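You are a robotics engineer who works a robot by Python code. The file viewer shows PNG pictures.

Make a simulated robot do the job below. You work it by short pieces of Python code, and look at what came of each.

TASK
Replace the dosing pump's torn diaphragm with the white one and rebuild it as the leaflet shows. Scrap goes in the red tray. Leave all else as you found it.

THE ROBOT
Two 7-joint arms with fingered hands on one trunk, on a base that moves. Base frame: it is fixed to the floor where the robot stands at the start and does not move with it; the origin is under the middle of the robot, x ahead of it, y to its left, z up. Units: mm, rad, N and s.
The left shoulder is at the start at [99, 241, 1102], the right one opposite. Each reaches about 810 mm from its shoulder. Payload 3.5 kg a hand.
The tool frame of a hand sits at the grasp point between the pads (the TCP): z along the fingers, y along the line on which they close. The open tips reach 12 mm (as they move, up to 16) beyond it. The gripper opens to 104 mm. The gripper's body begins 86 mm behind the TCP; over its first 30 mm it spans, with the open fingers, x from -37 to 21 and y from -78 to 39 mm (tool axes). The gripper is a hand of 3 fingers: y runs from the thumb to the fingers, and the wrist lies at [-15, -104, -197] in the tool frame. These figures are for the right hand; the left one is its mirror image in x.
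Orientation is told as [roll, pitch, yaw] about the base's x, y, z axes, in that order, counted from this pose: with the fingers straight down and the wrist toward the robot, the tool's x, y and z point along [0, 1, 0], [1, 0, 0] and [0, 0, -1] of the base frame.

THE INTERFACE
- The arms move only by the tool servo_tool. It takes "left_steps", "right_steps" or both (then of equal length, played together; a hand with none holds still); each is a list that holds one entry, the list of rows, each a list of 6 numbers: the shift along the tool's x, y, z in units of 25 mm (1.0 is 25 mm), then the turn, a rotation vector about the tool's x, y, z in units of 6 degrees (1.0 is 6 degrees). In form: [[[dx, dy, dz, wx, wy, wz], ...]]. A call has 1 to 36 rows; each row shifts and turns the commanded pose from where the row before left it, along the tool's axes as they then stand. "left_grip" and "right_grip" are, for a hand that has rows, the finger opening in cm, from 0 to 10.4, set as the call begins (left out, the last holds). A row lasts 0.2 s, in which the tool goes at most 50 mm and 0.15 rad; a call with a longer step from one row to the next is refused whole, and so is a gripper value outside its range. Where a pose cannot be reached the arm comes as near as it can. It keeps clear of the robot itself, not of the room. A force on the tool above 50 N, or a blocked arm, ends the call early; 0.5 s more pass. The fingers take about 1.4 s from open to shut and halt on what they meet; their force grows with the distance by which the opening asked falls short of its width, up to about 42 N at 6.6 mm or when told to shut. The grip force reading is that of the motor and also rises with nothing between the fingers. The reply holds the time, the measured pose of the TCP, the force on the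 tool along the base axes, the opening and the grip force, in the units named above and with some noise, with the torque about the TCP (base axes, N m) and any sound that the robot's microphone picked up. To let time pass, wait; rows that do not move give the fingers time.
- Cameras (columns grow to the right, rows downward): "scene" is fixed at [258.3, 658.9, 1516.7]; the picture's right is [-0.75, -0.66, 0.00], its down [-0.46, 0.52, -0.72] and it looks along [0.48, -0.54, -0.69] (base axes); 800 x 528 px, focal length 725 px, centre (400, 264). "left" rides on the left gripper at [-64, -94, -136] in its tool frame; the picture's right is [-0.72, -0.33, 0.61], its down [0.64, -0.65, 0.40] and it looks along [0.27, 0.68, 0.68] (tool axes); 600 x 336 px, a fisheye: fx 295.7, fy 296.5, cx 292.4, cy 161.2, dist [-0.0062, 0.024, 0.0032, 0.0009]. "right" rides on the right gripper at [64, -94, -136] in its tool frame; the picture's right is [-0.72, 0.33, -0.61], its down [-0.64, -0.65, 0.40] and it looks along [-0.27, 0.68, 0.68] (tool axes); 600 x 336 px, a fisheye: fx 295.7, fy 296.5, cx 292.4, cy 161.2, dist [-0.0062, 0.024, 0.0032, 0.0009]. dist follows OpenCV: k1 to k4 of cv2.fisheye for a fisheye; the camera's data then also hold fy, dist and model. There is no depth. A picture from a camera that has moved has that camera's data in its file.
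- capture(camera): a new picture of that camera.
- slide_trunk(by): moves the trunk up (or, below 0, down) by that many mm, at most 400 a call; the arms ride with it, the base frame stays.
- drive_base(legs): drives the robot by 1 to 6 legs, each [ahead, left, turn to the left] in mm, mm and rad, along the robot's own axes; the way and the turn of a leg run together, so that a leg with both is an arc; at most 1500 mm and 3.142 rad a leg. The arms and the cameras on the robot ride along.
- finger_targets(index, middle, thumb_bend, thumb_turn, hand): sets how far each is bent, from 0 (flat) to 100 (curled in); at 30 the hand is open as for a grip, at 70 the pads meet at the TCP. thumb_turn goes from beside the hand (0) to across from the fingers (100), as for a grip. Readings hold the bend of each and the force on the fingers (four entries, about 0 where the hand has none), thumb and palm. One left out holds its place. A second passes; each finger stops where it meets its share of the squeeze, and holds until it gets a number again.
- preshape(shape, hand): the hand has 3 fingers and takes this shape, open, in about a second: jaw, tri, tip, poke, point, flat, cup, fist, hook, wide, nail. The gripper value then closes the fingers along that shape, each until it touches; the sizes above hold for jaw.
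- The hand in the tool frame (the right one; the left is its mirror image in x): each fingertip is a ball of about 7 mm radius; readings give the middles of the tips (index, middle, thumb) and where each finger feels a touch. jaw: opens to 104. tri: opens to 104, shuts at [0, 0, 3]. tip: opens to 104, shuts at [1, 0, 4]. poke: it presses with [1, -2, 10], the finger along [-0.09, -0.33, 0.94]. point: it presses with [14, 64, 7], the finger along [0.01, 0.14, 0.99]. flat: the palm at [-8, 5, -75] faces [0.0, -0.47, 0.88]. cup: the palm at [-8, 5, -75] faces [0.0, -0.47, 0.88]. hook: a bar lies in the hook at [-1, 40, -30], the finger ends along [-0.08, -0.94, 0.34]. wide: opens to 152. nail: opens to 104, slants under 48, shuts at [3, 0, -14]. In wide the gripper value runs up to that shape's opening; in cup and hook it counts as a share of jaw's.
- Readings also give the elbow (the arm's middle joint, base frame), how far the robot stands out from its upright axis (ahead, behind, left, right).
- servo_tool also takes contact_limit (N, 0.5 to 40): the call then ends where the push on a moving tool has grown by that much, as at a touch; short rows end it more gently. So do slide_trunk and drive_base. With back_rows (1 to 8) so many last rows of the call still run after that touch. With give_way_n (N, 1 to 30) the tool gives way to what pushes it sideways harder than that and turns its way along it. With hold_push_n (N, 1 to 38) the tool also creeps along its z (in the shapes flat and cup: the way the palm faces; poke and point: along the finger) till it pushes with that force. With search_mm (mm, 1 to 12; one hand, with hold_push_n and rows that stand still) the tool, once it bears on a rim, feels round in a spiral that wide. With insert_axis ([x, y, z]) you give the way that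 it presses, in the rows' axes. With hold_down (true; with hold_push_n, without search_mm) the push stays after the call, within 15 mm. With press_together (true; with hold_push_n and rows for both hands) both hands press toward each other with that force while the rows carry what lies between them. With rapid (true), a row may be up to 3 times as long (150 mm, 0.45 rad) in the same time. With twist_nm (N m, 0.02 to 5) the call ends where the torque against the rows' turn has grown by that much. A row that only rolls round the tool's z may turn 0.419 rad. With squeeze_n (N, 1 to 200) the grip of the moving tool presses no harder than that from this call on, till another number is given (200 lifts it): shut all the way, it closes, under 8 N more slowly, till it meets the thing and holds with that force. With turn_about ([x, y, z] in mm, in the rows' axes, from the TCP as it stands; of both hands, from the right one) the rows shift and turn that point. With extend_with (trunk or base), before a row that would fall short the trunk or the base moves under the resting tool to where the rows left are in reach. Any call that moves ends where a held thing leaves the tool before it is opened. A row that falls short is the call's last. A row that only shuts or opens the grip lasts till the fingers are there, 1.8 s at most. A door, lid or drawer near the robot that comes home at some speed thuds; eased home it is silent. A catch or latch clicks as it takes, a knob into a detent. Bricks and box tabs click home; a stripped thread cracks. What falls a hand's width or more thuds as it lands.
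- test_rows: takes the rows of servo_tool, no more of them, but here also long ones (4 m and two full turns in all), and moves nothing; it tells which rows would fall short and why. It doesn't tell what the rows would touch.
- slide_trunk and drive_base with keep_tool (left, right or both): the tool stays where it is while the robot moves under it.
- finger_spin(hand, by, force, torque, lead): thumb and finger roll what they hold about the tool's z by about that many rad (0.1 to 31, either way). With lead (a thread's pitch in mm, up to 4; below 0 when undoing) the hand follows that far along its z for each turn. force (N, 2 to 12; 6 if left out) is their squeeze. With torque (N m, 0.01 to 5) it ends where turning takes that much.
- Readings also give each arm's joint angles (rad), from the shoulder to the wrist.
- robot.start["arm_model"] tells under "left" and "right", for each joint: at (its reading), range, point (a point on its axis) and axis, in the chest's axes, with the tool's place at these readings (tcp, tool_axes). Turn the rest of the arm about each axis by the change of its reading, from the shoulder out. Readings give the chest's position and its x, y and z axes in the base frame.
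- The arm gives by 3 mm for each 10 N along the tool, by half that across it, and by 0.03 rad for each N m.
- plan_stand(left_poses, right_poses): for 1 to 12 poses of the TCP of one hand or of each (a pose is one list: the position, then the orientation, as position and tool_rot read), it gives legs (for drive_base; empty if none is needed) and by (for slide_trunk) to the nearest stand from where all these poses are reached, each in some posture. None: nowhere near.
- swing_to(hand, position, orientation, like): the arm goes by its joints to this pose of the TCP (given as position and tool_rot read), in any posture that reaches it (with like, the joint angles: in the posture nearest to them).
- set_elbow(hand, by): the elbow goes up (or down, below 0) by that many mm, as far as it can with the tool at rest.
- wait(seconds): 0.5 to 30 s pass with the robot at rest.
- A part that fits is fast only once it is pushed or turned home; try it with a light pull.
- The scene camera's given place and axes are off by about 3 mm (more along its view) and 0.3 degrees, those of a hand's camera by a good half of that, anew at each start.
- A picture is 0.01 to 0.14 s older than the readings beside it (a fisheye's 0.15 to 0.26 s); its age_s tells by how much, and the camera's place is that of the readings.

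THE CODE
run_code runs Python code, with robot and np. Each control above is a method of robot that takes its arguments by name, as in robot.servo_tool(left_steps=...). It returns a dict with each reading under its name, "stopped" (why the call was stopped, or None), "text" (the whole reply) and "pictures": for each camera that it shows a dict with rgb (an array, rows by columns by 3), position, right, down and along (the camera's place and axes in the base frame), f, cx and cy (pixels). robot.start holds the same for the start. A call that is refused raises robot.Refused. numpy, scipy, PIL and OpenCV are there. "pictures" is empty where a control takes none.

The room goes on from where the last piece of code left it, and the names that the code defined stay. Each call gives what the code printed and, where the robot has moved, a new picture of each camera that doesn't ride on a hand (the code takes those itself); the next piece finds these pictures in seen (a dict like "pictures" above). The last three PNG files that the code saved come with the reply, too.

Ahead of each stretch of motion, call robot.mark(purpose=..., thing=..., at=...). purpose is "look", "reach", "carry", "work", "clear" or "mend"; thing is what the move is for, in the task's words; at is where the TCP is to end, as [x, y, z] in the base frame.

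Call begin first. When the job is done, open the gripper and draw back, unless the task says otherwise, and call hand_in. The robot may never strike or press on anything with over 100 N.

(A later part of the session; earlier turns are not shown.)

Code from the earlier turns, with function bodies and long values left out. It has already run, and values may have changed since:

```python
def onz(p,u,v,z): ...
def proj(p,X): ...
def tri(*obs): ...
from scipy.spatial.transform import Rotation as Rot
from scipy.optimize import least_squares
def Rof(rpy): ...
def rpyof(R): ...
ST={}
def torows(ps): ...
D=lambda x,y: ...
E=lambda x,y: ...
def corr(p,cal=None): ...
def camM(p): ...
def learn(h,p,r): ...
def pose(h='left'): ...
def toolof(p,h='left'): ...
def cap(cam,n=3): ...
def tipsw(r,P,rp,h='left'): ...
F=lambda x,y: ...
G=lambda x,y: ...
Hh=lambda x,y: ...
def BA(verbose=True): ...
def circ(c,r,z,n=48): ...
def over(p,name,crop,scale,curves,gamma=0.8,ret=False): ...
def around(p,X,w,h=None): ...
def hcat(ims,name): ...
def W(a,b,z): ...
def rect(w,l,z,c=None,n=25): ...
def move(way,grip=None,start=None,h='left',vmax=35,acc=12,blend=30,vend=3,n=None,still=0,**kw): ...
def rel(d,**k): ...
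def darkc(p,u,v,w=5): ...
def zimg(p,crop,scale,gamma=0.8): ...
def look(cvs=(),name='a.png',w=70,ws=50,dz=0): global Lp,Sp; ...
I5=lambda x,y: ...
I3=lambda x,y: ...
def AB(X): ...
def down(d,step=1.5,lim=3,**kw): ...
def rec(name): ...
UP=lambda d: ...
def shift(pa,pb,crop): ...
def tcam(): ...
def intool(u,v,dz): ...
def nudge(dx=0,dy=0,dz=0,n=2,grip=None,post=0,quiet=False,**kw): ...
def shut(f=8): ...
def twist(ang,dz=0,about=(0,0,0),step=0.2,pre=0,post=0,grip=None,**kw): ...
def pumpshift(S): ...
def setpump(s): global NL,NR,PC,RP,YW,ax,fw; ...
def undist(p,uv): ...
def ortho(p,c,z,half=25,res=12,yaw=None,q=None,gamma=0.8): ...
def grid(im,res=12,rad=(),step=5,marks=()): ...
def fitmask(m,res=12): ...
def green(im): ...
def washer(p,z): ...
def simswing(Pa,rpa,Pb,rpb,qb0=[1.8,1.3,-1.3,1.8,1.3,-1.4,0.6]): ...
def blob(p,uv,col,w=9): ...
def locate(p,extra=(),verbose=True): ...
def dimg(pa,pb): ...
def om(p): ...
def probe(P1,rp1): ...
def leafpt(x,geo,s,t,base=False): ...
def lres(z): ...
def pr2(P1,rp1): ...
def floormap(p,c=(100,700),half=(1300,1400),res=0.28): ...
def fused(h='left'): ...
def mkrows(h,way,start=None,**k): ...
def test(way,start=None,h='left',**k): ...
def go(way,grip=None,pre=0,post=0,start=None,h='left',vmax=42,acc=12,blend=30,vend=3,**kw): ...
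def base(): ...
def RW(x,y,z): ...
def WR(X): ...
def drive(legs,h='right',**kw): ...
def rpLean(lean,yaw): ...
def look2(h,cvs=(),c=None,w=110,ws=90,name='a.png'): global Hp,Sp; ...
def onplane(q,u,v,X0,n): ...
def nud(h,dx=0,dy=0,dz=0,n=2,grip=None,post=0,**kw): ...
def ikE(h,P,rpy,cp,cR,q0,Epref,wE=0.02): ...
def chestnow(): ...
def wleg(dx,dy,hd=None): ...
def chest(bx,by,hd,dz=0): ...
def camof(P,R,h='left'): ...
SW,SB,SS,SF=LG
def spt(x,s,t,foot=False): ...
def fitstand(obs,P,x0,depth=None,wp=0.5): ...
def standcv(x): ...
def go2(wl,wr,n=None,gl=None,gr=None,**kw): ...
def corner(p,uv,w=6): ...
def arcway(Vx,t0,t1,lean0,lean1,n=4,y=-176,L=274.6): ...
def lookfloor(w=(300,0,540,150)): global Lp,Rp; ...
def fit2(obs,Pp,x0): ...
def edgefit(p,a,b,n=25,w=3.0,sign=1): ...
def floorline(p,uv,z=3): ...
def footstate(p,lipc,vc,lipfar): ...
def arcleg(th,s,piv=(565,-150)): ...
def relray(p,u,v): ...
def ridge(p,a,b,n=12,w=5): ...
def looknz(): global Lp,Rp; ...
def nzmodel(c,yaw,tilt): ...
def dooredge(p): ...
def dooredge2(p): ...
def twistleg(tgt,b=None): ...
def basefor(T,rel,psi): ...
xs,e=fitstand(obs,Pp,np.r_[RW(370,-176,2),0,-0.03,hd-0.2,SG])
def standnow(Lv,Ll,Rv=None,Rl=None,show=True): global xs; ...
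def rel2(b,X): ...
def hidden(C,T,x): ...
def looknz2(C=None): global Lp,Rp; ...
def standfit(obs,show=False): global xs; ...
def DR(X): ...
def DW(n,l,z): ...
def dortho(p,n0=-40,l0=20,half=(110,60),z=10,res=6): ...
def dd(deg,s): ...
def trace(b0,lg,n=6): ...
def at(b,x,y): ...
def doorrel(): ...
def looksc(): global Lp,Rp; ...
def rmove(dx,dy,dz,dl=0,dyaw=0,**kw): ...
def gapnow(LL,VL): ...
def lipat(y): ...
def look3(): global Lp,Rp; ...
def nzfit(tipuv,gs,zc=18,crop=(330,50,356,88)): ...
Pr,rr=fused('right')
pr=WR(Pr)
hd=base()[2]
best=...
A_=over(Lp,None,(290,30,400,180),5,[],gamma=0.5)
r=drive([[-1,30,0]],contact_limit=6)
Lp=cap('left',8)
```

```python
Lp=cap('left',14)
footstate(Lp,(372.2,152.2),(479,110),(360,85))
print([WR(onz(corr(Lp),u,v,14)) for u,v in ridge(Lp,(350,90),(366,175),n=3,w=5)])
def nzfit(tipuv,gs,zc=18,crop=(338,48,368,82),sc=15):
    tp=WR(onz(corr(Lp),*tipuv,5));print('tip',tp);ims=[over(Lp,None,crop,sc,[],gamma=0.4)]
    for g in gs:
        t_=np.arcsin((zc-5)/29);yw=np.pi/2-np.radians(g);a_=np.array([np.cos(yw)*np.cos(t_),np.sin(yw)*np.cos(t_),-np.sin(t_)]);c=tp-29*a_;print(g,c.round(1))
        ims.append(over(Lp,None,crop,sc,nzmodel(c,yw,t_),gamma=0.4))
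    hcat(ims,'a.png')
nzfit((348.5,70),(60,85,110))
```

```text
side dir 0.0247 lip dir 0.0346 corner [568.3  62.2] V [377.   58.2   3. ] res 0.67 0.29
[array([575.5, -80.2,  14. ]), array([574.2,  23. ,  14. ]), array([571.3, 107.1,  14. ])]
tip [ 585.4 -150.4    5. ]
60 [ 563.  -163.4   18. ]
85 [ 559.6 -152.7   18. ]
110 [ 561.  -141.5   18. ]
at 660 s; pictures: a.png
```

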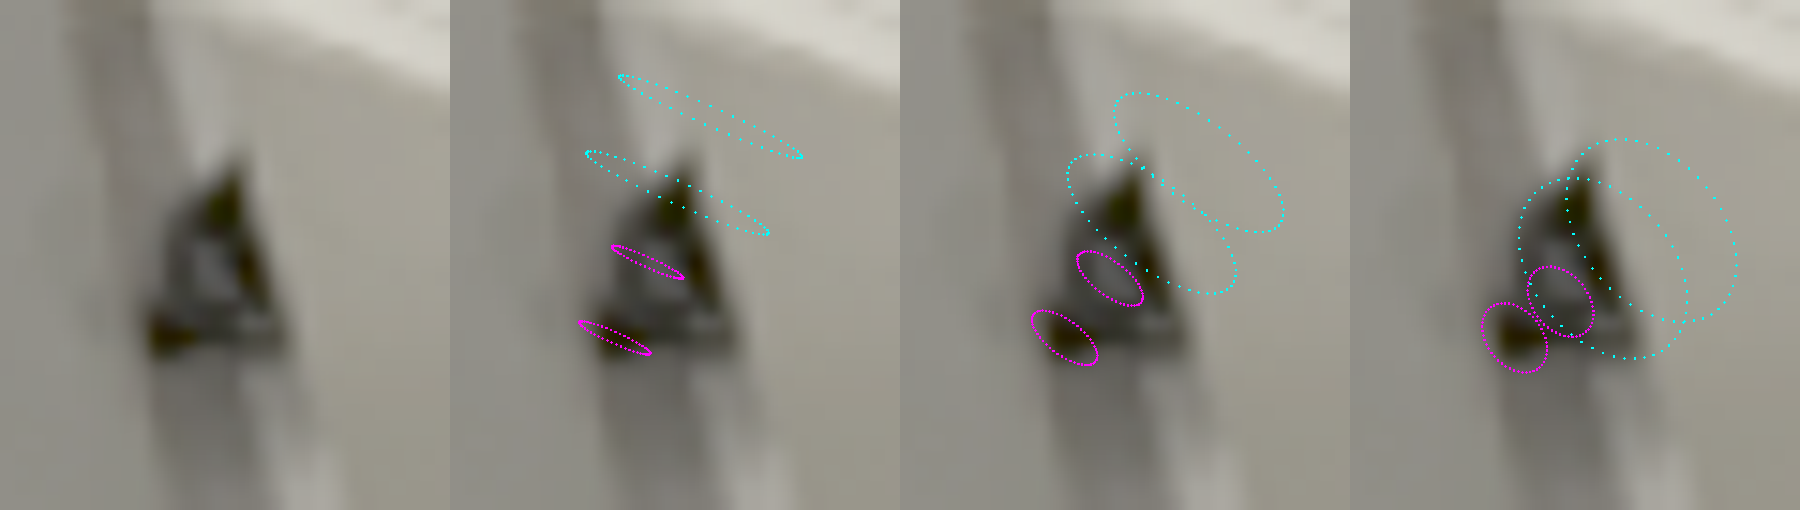

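```python
r=rmove(-2,-9,0,0.22,vmax=7,post=3)
Lp=cap('left',14);print('door',dooredge2(cap('scene')))
hcat([over(Lp,None,(290,30,490,180),4,[],gamma=0.5),over(Lp,None,(335,46,371,86),15,[],gamma=0.4)],'a.png')
```

```text
t 662.6 stop: None | P [812.8, 848.1, 243.1] rot [0.004, 0.431, 0.231] F [-0.7, -0.6, -1.8] T [0.04, -0.02, 0.02] gap 0.0 gf 32.1 
    tips [[6.5, 2.6, 3.7], [-11.4, 2.0, 4.0], [0.4, -7.9, 2.6]] ff [18.7, 12.4, 0.0, 0.1, 30.2, 0.0]
    > left_mean force: [-0.19, -0.2, 0.0]
    > right_mean force: [-0.58, -0.34, -1.83]
    > right_touch: [[5.7, -1.1, 3.0], [-11.1, -0.6, 3.7], [0.2, -3.6, 2.2]]
    > right joints allow a turn about the tool's z of: [0.349, 0.0]
    > stops so far: 1
    rows 12 camP [812.8 847.9 242.1] [0.005, 0.4309, 0.2341] q [1.18, 0.112, -2.035, 0.531, -1.962, 0.449, -2.217] elbow [685.1, 730.3, 697.4]
[593.0, 240.0, 430.0, 322.0] [ 515.1 -160.6  242.6]
door [66.3 10.4 23.1 35.9 48.7 91.6 74.5 87.2]
at 663 s; pictures: scene, a.png
```

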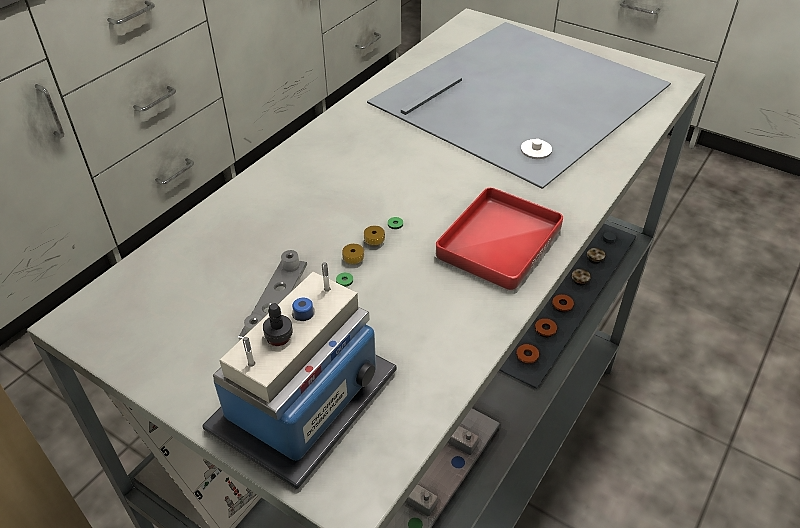

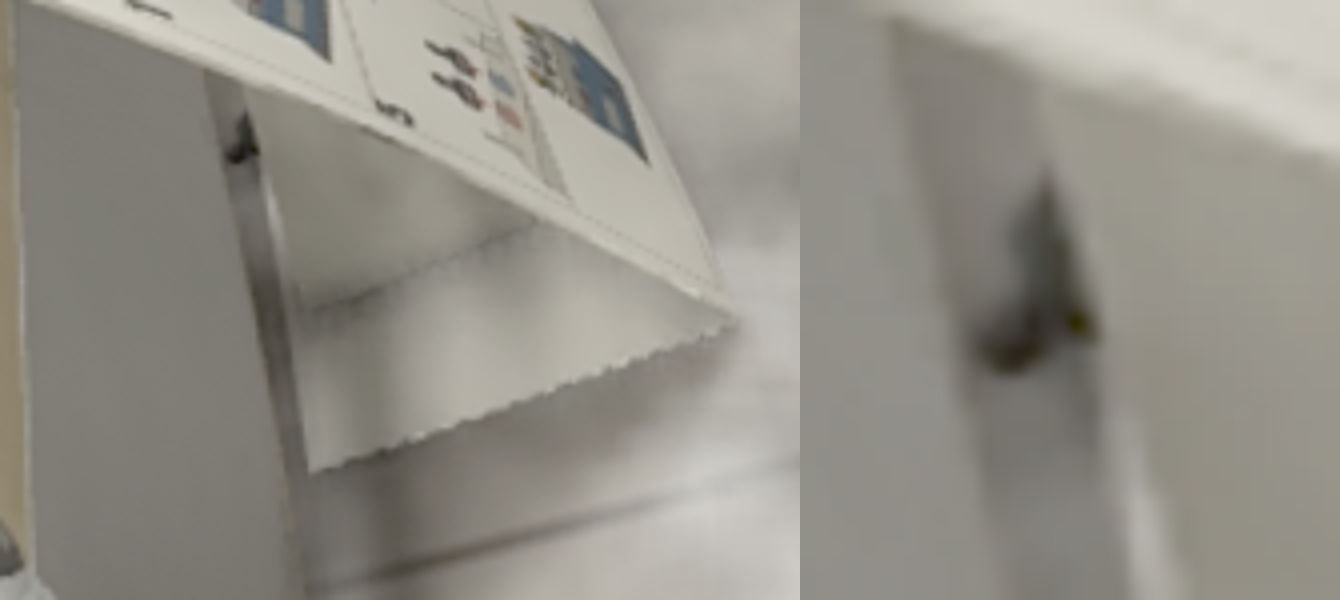

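```python
footstate(Lp,(367.2,148.3),(474.5,109.5),(359.5,88))
print('door edge',[WR(onz(corr(Lp),u,v,13)) for u,v in edgefit(Lp,(342,52),(349,95),n=5,w=3,sign=0)])
nzfit((348.2,68.8),(75,90,105),crop=(338,48,368,82))
```

```text
side dir -0.0227 lip dir -0.0132 corner [575.9  51.1] V [383.6  54.4   3. ] res 0.73 0.28
door edge [array([ 592.8, -208.9,   13. ]), array([ 590.7, -170.1,   13. ]), array([ 590.6, -135.2,   13. ]), array([ 589.2, -102.5,   13. ]), array([587.7, -72.2,  13. ])]
tip [ 585.6 -154.4    5. ]
75 [ 560.6 -161.1   18. ]
90 [ 559.7 -154.4   18. ]
105 [ 560.6 -147.7   18. ]
at 663 s; pictures: a.png
```

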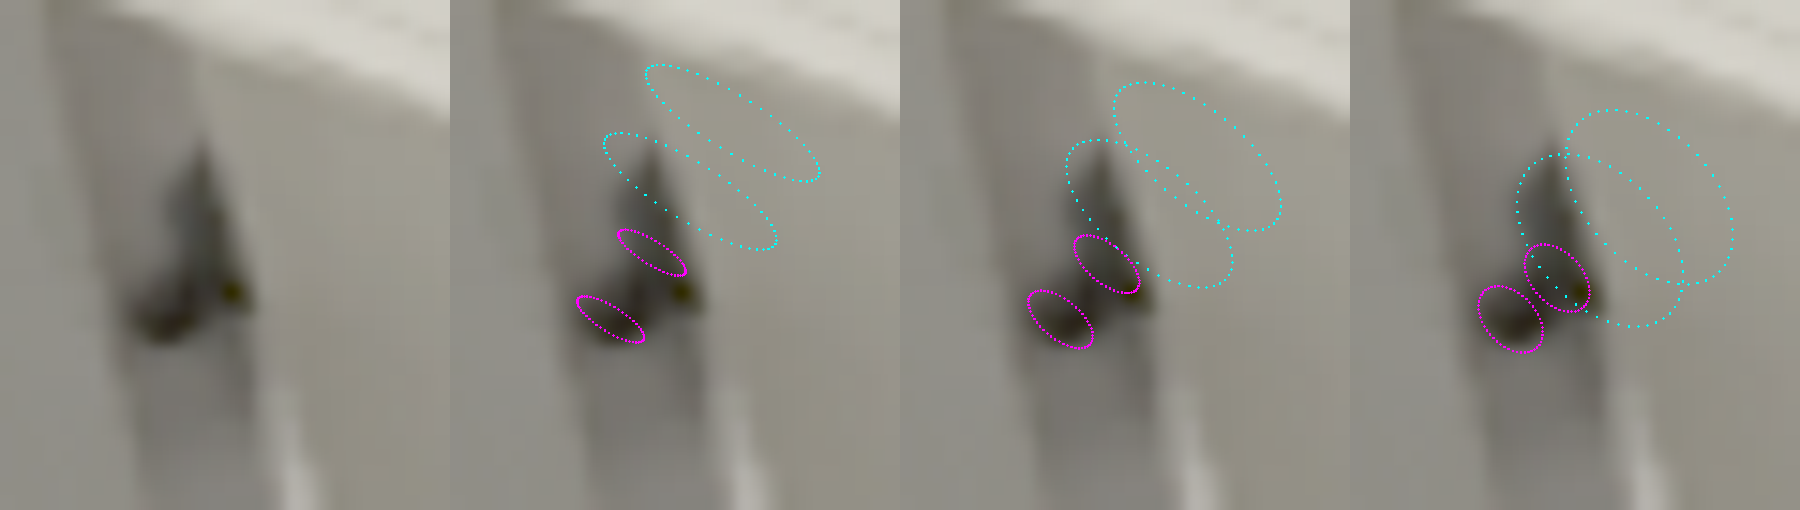

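```python
def rpath(pts,**kw):
    Pr,rr=fused('right');hd=base()[2];w=[]
    for dx,dy,dz,dl in pts:
        d=np.array([np.cos(hd)*dx-np.sin(hd)*dy,np.sin(hd)*dx+np.cos(hd)*dy,dz])
        Rn=Rot.from_euler('z',rr[2]).as_matrix()@Rot.from_euler('y',dl).as_matrix()@Rot.from_euler('z',-rr[2]).as_matrix()@Rof(rr);w.append((Pr+d,rpyof(Rn)))
    k=dict(vmax=10,acc=4,vend=2,post=2,blend=6);k.update(kw)
    r=go(w,h='right',start=(Pr,rr),**k);print(r['stands out'],WR(fused('right')[0]));return r
robot.mark(purpose='mend',thing='fallen nozzle (lift it on the stand)',at=[float(v) for v in RW(478,-160,260)])
r=rpath([(-9,0,4.2,-0.015),(-17,0,8.0,-0.03),(-27,0,12.4,-0.05),(-37,0,16.6,-0.07)])
Lp=cap('left',10);Rp=cap('right',6);print('door',dooredge2(cap('scene')))
hcat([over(Lp,None,(290,10,490,160),4,[],gamma=0.5),over(Lp,None,(325,35,365,80),13,[],gamma=0.45),over(Rp,None,(200,90,300,200),5,[],gamma=0.5)],'a.png')
```

```text
t 664.3 stop: None | P [777.3, 840.6, 260.3] rot [0.004, 0.362, 0.235] F [-0.5, 0.0, -2.6] T [-0.01, -0.03, 0.0] gap 0.0 gf 31.3 
    tips [[6.5, 2.6, 3.7], [-10.9, 2.6, 4.5], [0.8, -8.8, 2.9]] ff [18.8, 11.9, 0.0, 0.0, 29.5, 0.0]
    > left_mean force: [-0.15, -0.07, -0.31]
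    > right_mean force: [-0.23, -0.14, -2.61]
    > right_touch: [[6.4, -0.8, 4.2], [-10.9, -2.2, 4.0], [0.1, -4.0, 3.2]]
    > right joints allow a turn about the tool's z of: [1.047, -0.524]
    > stops so far: 1
    rows 6 camP [777.1 841.1 258.3] [0.0054, 0.3643, 0.2369] q [1.216, 0.321, -2.033, 1.031, -2.587, 0.595, -1.599] elbow [701.7, 667.7, 708.2]
[568.0, 240.0, 430.0, 388.0] [ 478.8 -160.   259.3]
door [68.5 10.2 23.  35.9 48.7 61.6 74.5 87.2]
at 666 s; pictures: scene, a.png
```

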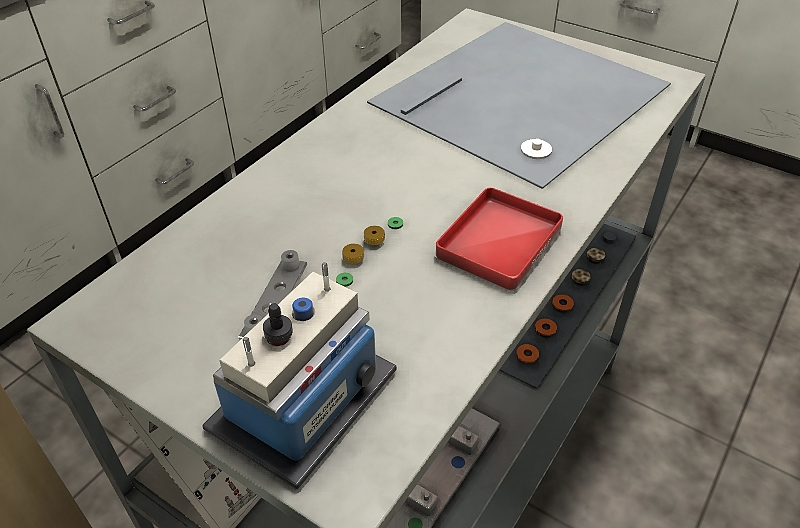

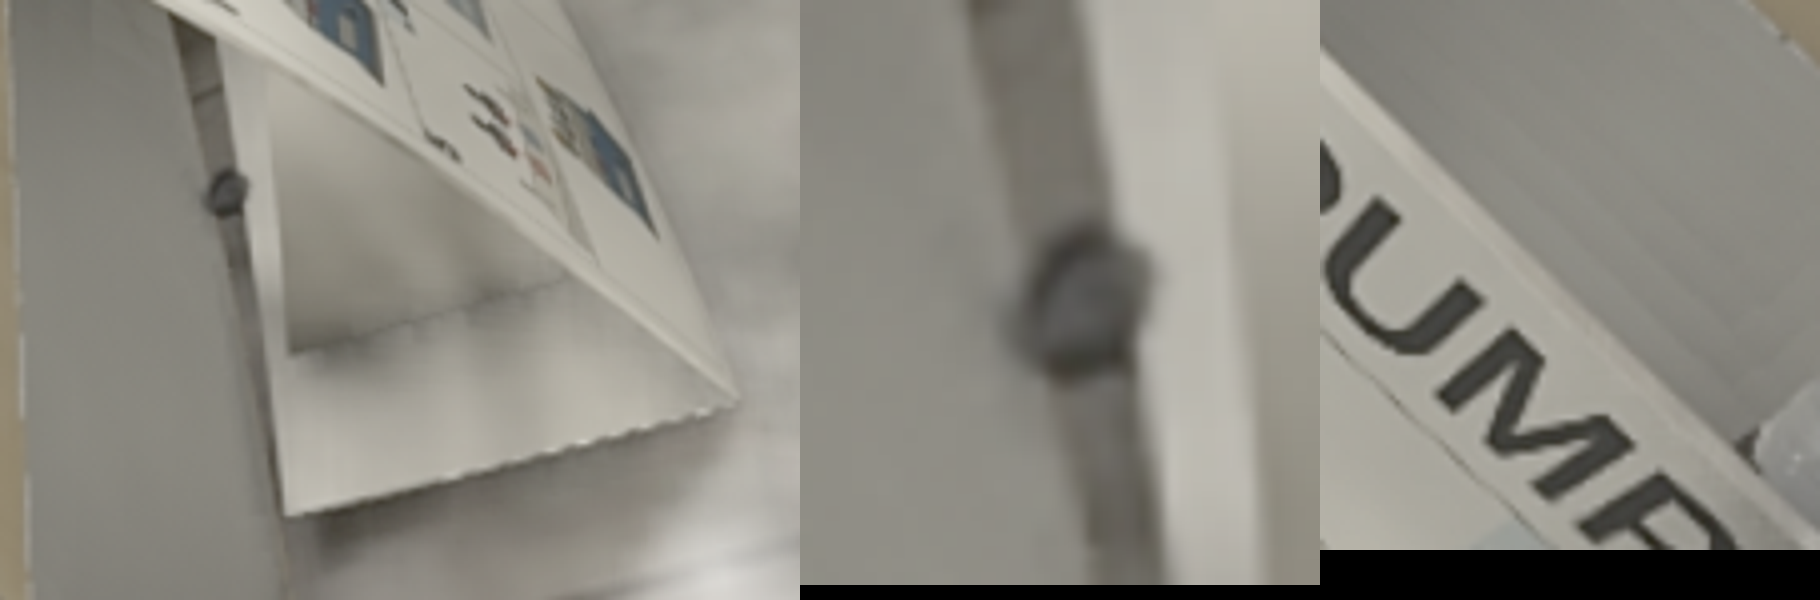

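```python
def fit3(obs,roll0=0.0,zV=2.5):
    global xs
    Pr,rr=fused('right');Pp=Pr+Rof(rr)@np.array([0,-2,3.5]);hd=rr[2]
    K={'VL':(SW/2,0,False),'LL':(SW/2,SF,True),'LR':(-SW/2,SF,True),'TL':(SW/2,SB,False),'VR':(-SW/2,0,False)}
    def f(x):
        e=[]
        for p,k,uv in obs:
            if k=='lip':
                L_=proj(corr(p),np.array([spt(x,s,SF,True) for s in np.linspace(-209,209,60)]));e.append(np.interp(uv[1],L_[:,1],L_[:,0])-uv[0])
            else: e+=list(proj(corr(p),spt(x,*K[k]))[0]-uv)
        e+=list(0.5*(spt(x,x[6],x[7])-Pp));e+=[0.2*(x[6]+2),0.3*(x[7]-271)]
        if zV is not None: e+=[0.3*(x[2]-zV),60*(x[3]-roll0)]
        return np.array(e)
    s=least_squares(f,np.r_[Pp[:2]-120*np.array([np.cos(hd),np.sin(hd)]),Pp[2]-250,0,-0.1,hd,-2,271]);xs=s.x;print(xs.round(3).tolist(),s.fun.round(1),'yaw',(xs[5]-base()[2]).round(3))
e2=edgefit(Lp,(345,22),(348,45),n=3,w=3,sign=1);e3=edgefit(Lp,(353.5,80),(359,120),n=3,w=3,sign=1);print(e2,e3)
fit3([(Lp,'LL',(361,139)),(Lp,'VL',(475.2,109.8))]+[(Lp,'lip',uv) for uv in np.r_[e2,e3]]);print(lipat(-160),lipat(40))
for z in (15,25,35,42): print(z,WR(onz(corr(Lp),346.2,57.8,z)))
over(Lp,'a.png',(330,42,364,76),24,[np.linspace(spt(xs,SW/2,SF,1),spt(xs,-SW/2,SF,1),200),np.linspace(RW(590.5,50,13),RW(590.5,-380,13),200)],gamma=0.6)
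```

```text
[[346.59  21.79]
 [348.88  33.19]
 [345.22  45.36]] [[351.02  80.34]
 [353.28 100.41]
 [356.03 120.41]]
[676.546, 830.876, 5.606, 0.027, -0.139, 0.174, -1.376, 269.975] [-1.9  0.4 -1.5  0.4 -1.9 -2.5  2.9  1.7  1.8  1.2 -0.4 -0.1  0.3  0.1 -0.3  0.9  1.6] yaw -0.041
(np.float64(566.0), np.float64(31.8)) (np.float64(573.4), np.float64(37.3))
15 [ 581.3 -178.7   15. ]
25 [ 577.3 -166.    25. ]
35 [ 573.2 -153.2   35. ]
42 [ 570.3 -144.3   42. ]
at 666 s; pictures: a.png
```

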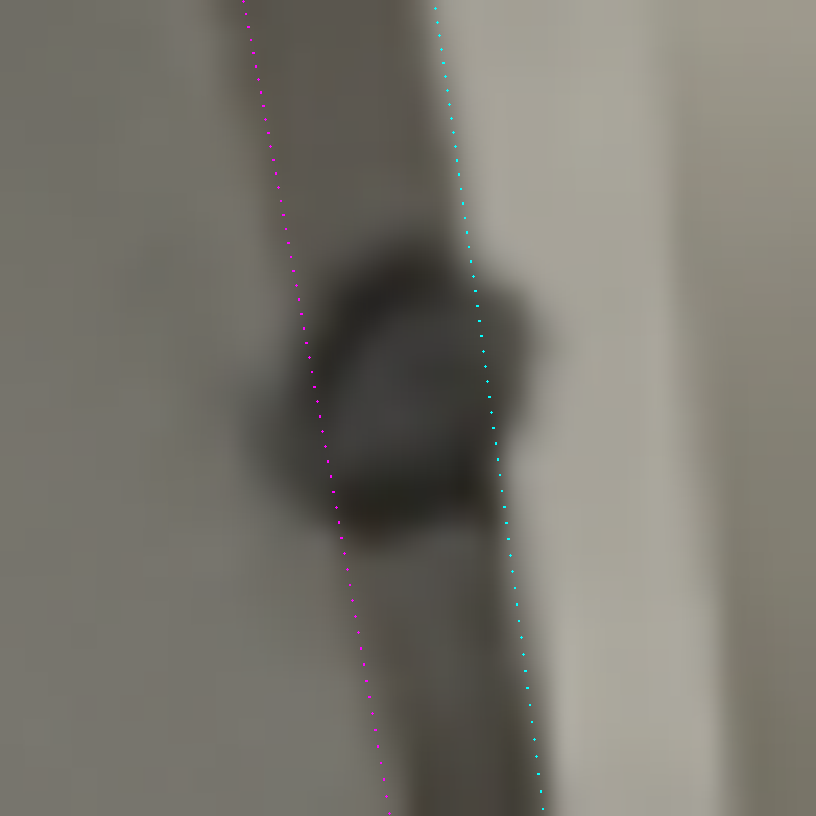

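```python
r=rpath([(11,0,-4.0,-0.02),(22,0,-8.6,-0.045),(32,0,-13,-0.07),(41,0,-16.8,-0.09)],vmax=8)
def look4():
    global Lp,Rp
    Lp=cap('left',12);print('door',dooredge2(cap('scene')))
    hcat([over(Lp,None,(290,10,490,170),4,[],gamma=0.5),over(Lp,None,(328,42,368,87),14,[],gamma=0.45)],'a.png')
look4()
```

```text
t 668.2 stop: None | P [815.4, 851.7, 253.5] rot [0.005, 0.286, 0.231] F [-10.4, -2.2, 30.3] T [-0.22, 0.49, -0.09] gap 0.0 gf 32.2 
    tips [[5.2, -4.2, 0.2], [-11.3, -3.1, -0.3], [-2.0, -15.5, 4.5]] ff [15.7, 6.6, 0.1, 0.0, 45.7, 0.1]
    > left_mean force: [-0.24, -0.15, 0.23]
    > right_mean force: [-10.8, -3.82, 31.16]
    > right_touch: [[4.9, -8.3, -0.6], [-11.2, -6.8, -0.1], [-1.8, -10.4, 4.1]]
    > right joints allow a turn about the tool's z of: [0.524, -0.524]
    > stops so far: 1
    rows 7 camP [815.2 852.3 250.9] [0.0047, 0.2874, 0.2324] q [1.196, 0.227, -2.019, 0.808, -2.578, 0.492, -1.635] elbow [690.8, 696.8, 699.9]
[586.0, 240.0, 430.0, 359.0] [ 518.4 -157.1  252.2]
door [84.3  7.  19.7 32.8 45.7 89.8 71.7 84.6]
at 668 s; pictures: scene, a.png
```

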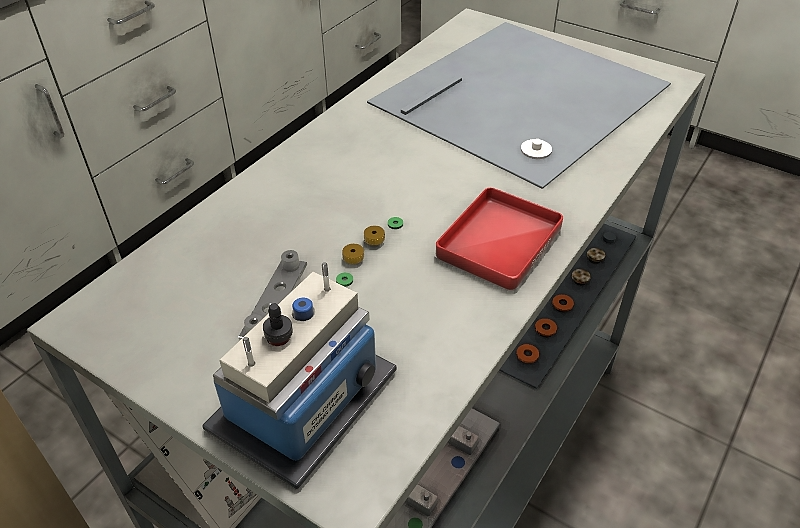

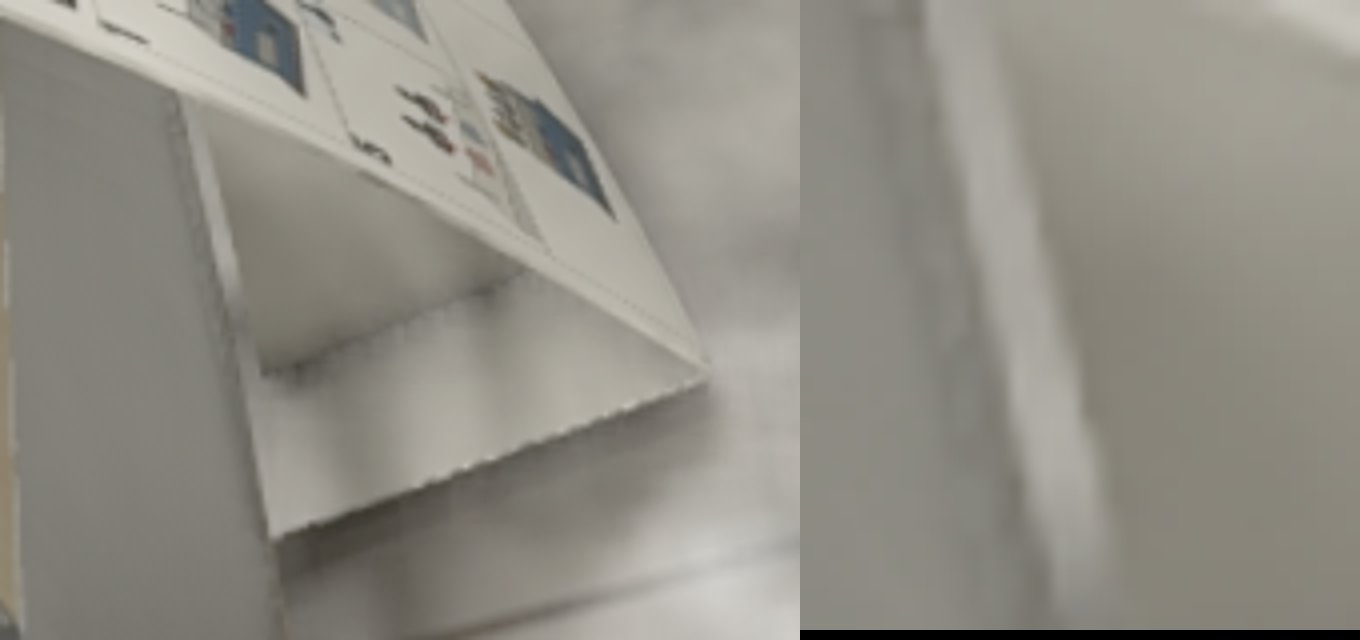

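```python
r=rpath([(-3,0,12,0.02),(-20,0,26,0.1),(-75,0,34,0.25)],vmax=12,post=3)
Lp=cap('left',10);Rp=cap('right',6);print('door',dooredge2(cap('scene')))
hcat([over(Lp,None,(290,0,530,170),4,[],gamma=0.5),over(Rp,None,(0,0,600,336),1.5,[],gamma=0.6)],'a.png')
```

```text
t 671.3 stop: None | P [744.0, 831.6, 275.5] rot [-0.001, 0.518, 0.234] F [0.3, 0.0, -2.6] T [0.03, -0.1, -0.04] gap 0.0 gf 32.8 
    tips [[5.1, -0.8, 1.9], [-9.6, 1.2, 2.6], [-2.1, -12.4, 3.6]] ff [19.5, 12.2, 0.0, 0.0, 30.6, 0.0]
    > left_mean force: [-0.35, 0.14, 0.07]
    > right_mean force: [0.19, 0.04, -2.46]
    > right_touch: [[5.2, -5.2, 3.3], [-9.9, -4.2, 3.4], [-1.4, -6.3, 2.4]]
    > right joints allow a turn about the tool's z of: [1.047, -0.349]
    > stops so far: 1
    rows 11 camP [742.3 832.5 274.9] [-0.0013, 0.52, 0.2337] q [1.274, 0.358, -2.066, 1.148, -2.34, 0.661, -1.749] elbow [711.8, 657.3, 723.2]
[568.0, 240.0, 430.0, 400.0] [ 443.7 -161.3  275.2]
door [84.2  7.  19.7 32.6 45.6 58.5 71.5 84.5]
at 671 s; pictures: scene, a.png
```

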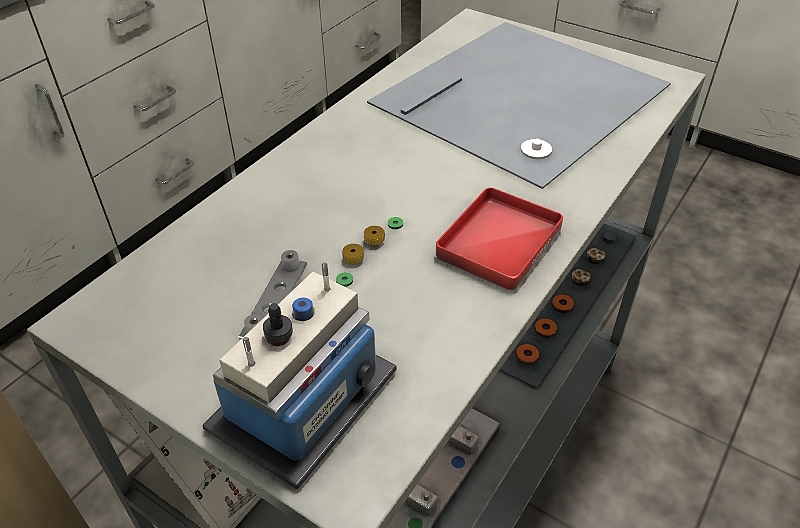

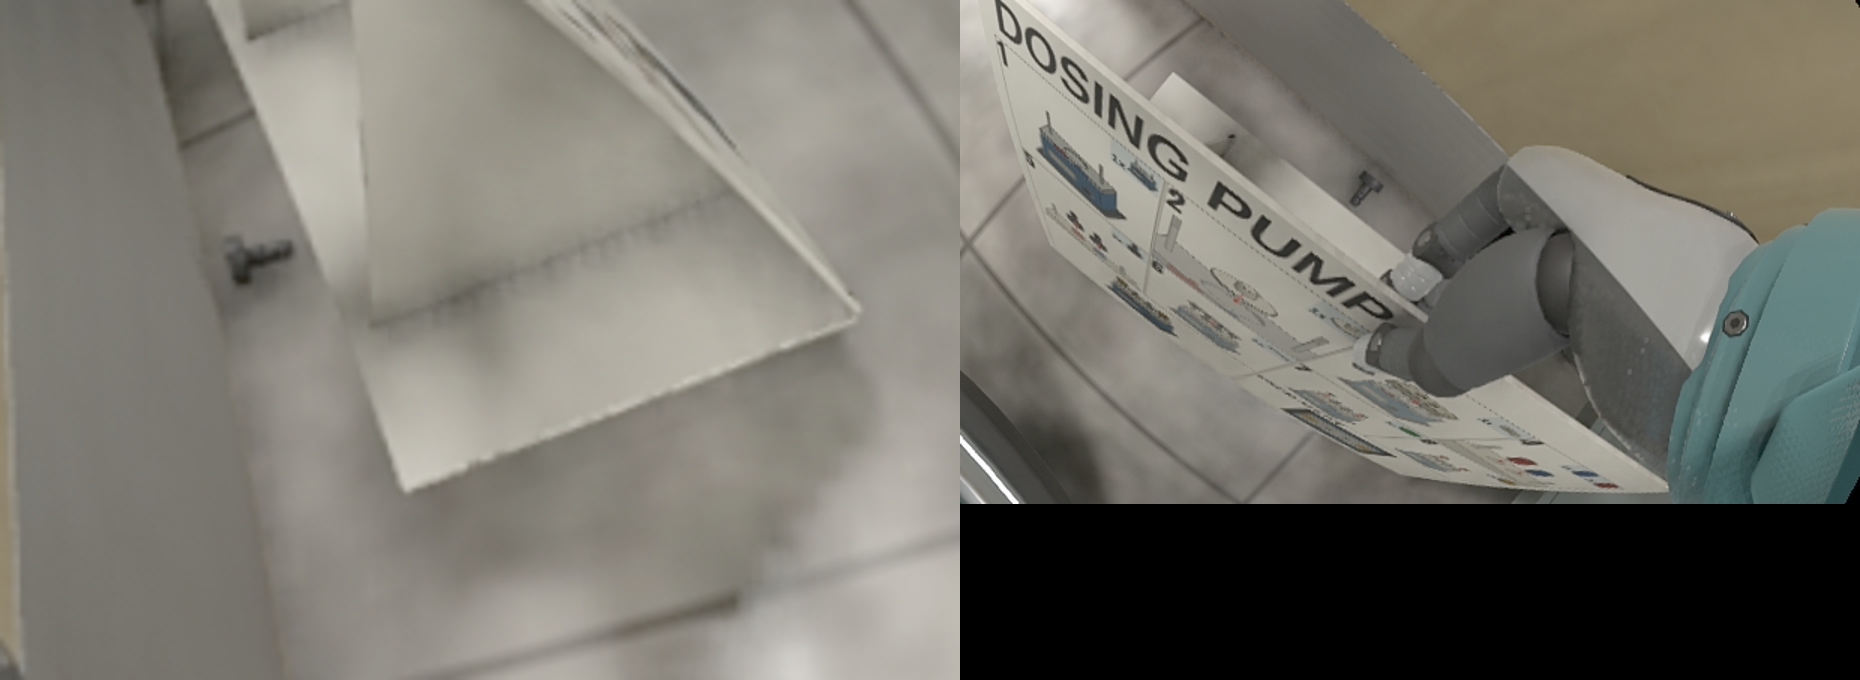

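```python
fit3([(Lp,'LL',(391.2,123)),(Lp,'VL',(505.2,78.5)),(Rp,'LL',(141.7,48)),(Rp,'VL',(62,165))],zV=None);print(lipat(-160),lipat(40),WR(xs[:3]))
a,e=tri((corr(Lp),349.3,64.5),(corr(Rp),273.5,120.5));capw=a;print('cap',WR(a),e)
a,e=tri((corr(Lp),362.5,61.5),(corr(Rp),263.7,135.5));tipw=a;print('tip',WR(a),e)
print('door edge',[WR(onz(corr(Lp),u,v,13)) for u,v in edgefit(Lp,(335,35),(358,150),n=5,w=4,sign=0)])
hcat([over(Lp,None,(330,45,380,85),14,[],gamma=0.5),over(Rp,None,(245,105,295,145),14,[],gamma=0.5)],'a.png')
```

```text
[643.951, 800.783, 25.041, 0.014, -0.122, 0.309, 2.549, 268.584] [ 2.3 -0.9 -0.  -0.8 -0.3  0.2  1.2 -2.6  0.2 -0.3  0.4  0.9 -0.7] yaw 0.094
(np.float64(528.4), np.float64(48.1)) (np.float64(509.2), np.float64(51.0)) [ 340.1 -170.7   25. ]
cap [ 575.5 -156.4   13. ] [1.9, 1.9]
tip [ 550.  -162.     0.1] [1.2, 1.2]
door edge [array([ 602.2, -285.7,   13. ]), array([ 604.2, -175.3,   13. ]), array([594.2, -83.4,  13. ]), array([590.9,  -9.4,  13. ]), array([588.5,  53.7,  13. ])]
at 671 s; pictures: a.png
```

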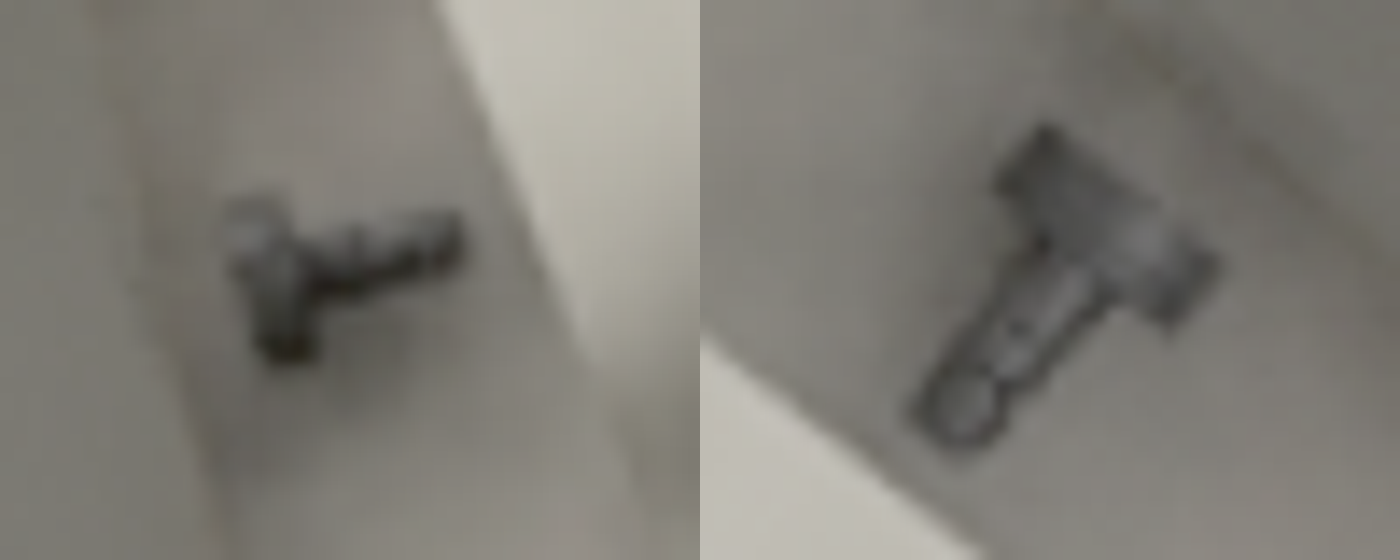

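```python
robot.mark(purpose='mend',thing='fallen nozzle (scoop it onto the stand against the door)',at=[float(v) for v in RW(510,-190,242)])
r=rpath([(0,0,-22,-0.03),(12,0,-28,-0.05),(24,0,-33,-0.07)],vmax=6,contact_limit=5,post=3)
look4()
```

```text
t 674.1 stop: None | P [766.5, 837.6, 243.8] rot [0.001, 0.454, 0.231] F [-0.2, 0.5, 0.3] T [0.01, 0.08, -0.06] gap 0.0 gf 32.0 
    tips [[5.4, -2.5, 2.2], [-11.5, -0.2, 2.1], [-2.1, -12.4, 3.6]] ff [19.2, 10.9, 0.0, 0.0, 29.7, 0.0]
    > left_mean force: [-0.18, 0.0, -0.09]
    > right_mean force: [0.5, 0.18, -0.22]
    > right_touch: [[4.8, -4.8, 1.1], [-11.3, -4.1, 1.9], [-2.2, -8.3, 2.6]]
    > right joints allow a turn about the tool's z of: [0.698, -0.175]
    > stops so far: 1
    rows 9 camP [766.1 838.  243.5] [0.0002, 0.4549, 0.2326] q [1.196, 0.248, -2.061, 0.871, -2.325, 0.532, -1.815] elbow [697.3, 686.7, 704.1]
[568.0, 240.0, 430.0, 366.0] [ 467.5 -160.6  243.7]
door [67.3  6.9 19.8 32.6 45.6 58.5 71.4 84.5]
at 674 s; pictures: scene, a.png
```

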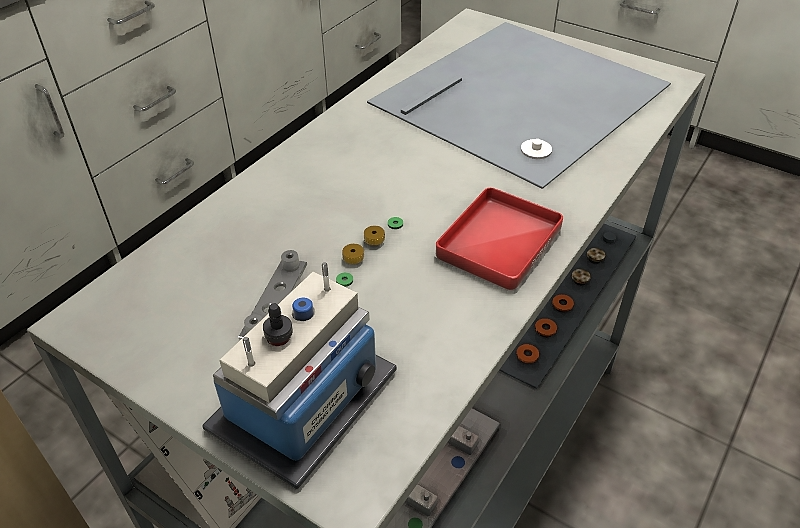

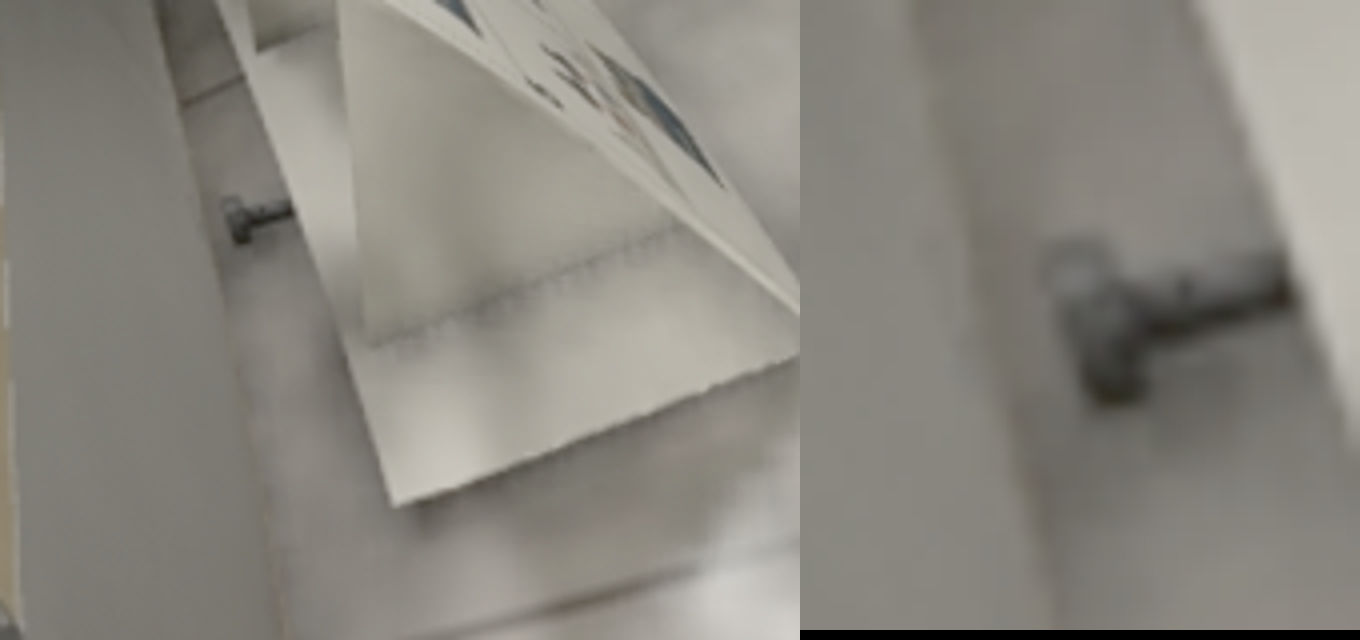

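```python
hcat([over(Lp,None,(440,60,540,130),8,[],gamma=0.7)],'a.png')
e1=edgefit(Lp,(394,135),(480,101.5),sign=-1);e2=edgefit(Lp,(386,130),(347,20),sign=1)
c1,d1,r1=floorline(Lp,e1);c2,d2,r2=floorline(Lp,e2);t=np.linalg.solve(np.array([d1,-d2]).T,c2-c1)
print('side',np.arctan(d1[1]/d1[0]),'lip',-np.arctan(d2[0]/d2[1]),c1+t[0]*d1,r1,r2)
```

```text
side 0.0005719134824411236 lip 0.06981824285211895 [533.98  43.27] 0.5066041694239439 0.315035117976701
at 674 s; pictures: a.png
```

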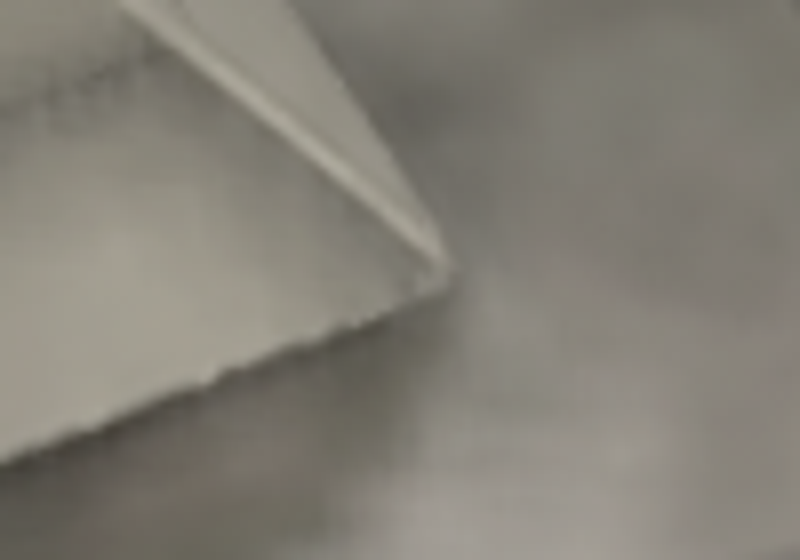

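```python
Rp=cap('right',8)
def fit4(obs,zV=2.5,wd=0.03):
    global xs
    Pr,rr=fused('right');tt=np.array(ST['right_fingertips']);pin=(tt[:2].mean(0)+tt[2])/2;Pp=Pr+Rof(rr)@pin;hd=rr[2]
    K={'VL':(SW/2,0,False),'LL':(SW/2,SF,True),'LR':(-SW/2,SF,True),'TL':(SW/2,SB,False),'VR':(-SW/2,0,False)}
    def f(x):
        e=[]
        for p,k,uv in obs:
            if k=='lip':
                L_=proj(corr(p),np.array([spt(x,s,SF,True) for s in np.linspace(-209,209,60)]));e.append(np.interp(uv[1],L_[:,1],L_[:,0])-uv[0])
            else: e+=list(proj(corr(p),spt(x,*K[k]))[0]-uv)
        e+=list(0.3*(spt(x,x[6],x[7])-Pp));e+=[0.05*(x[6]+2),wd*(x[7]-268)]
        if zV is not None: e+=[0.5*(x[2]-zV),60*(x[3])]
        return np.array(e)
    s=least_squares(f,np.r_[Pp[:2]-120*np.array([np.cos(hd),np.sin(hd)]),Pp[2]-250,0,-0.1,hd,-2,268]);xs=s.x;print(xs.round(3).tolist(),s.fun.round(1),'yaw',(xs[5]-base()[2]).round(3))
fit4([(Lp,'LL',(388.3,136.7)),(Lp,'VL',(496.6,93.8))]+[(Lp,'lip',uv) for uv in e2[::6]]);print(lipat(-160),lipat(40),WR(xs[:3]))
hcat([over(Lp,None,(290,0,560,170),3.5,standcv(xs),gamma=0.6),over(Rp,None,(0,0,600,336),1.5,standcv(xs),gamma=0.7)],'a.png')
```

```text
[657.552, 808.587, 2.942, 0.006, -0.095, 0.286, -3.304, 263.084] [-0.1 -0.2 -0.2  0.4  0.4  0.2 -0.1 -0.1 -0.   0.1  0.  -0.  -0.1 -0.1  0.2  0.4] yaw 0.071
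(np.float64(544.1), np.float64(20.9)) (np.float64(529.7), np.float64(22.1)) [ 355.  -166.     2.9]
at 674 s; pictures: a.png
```

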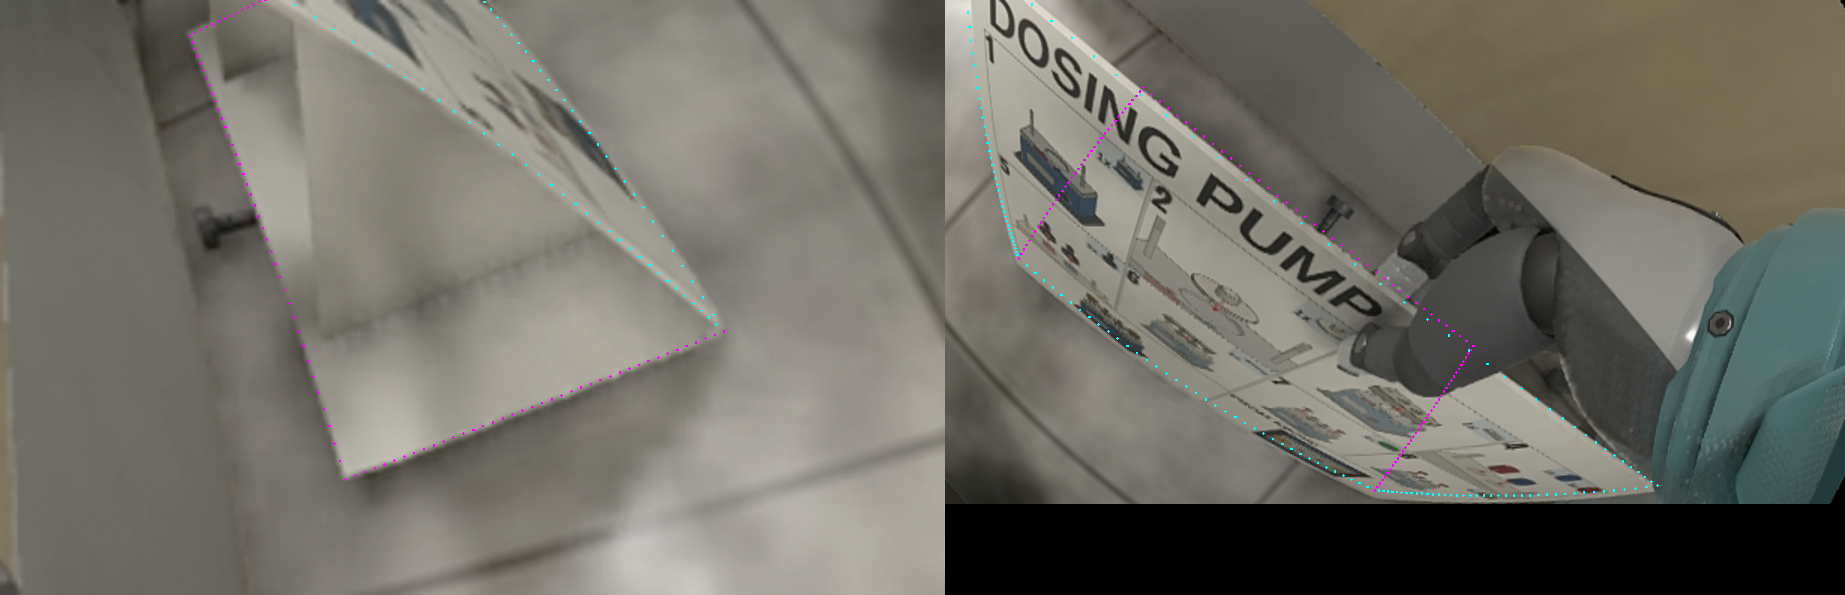

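```python
r=rpath([(4,6,-4,0.01),(13,12,-9.5,0.02)],vmax=4,contact_limit=5,post=3)
def look5():
    global Lp,Rp
    Lp=cap('left',10);Rp=cap('right',6);print('door',dooredge2(cap('scene')))
    hcat([over(Lp,None,(300,10,520,170),4,[],gamma=0.5),over(Lp,None,(330,40,380,90),12,[],gamma=0.45)],'a.png')
look5()
```

```text
t 676.1 stop: None | P [776.5, 852.3, 234.3] rot [-0.002, 0.476, 0.23] F [1.0, 0.0, 1.0] T [-0.05, 0.09, -0.02] gap 0.0 gf 32.2 
    tips [[5.4, -2.5, 2.2], [-9.6, -0.4, 2.3], [-2.1, -12.4, 3.6]] ff [18.9, 12.0, 0.0, 0.0, 30.5, 0.0]
    > left_mean force: [-0.28, -0.05, -0.11]
    > right_mean force: [1.17, -0.6, 0.41]
    > right_touch: [[5.8, -4.8, 2.1], [-10.5, -4.4, 2.0], [-2.4, -7.3, 4.4]]
    > right joints allow a turn about the tool's z of: [0.524, -0.175]
    > stops so far: 1
    rows 6 camP [776.2 852.3 234.1] [-0.0012, 0.4764, 0.2325] q [1.157, 0.129, -2.039, 0.63, -2.082, 0.492, -2.075] elbow [681.7, 722.5, 695.0]
[568.0, 240.0, 430.0, 329.0] [ 480.4 -148.5  234.2]
door [84.2  6.9 19.7 32.6 45.6 58.6 71.4 84.5]
at 676 s; pictures: scene, a.png
```

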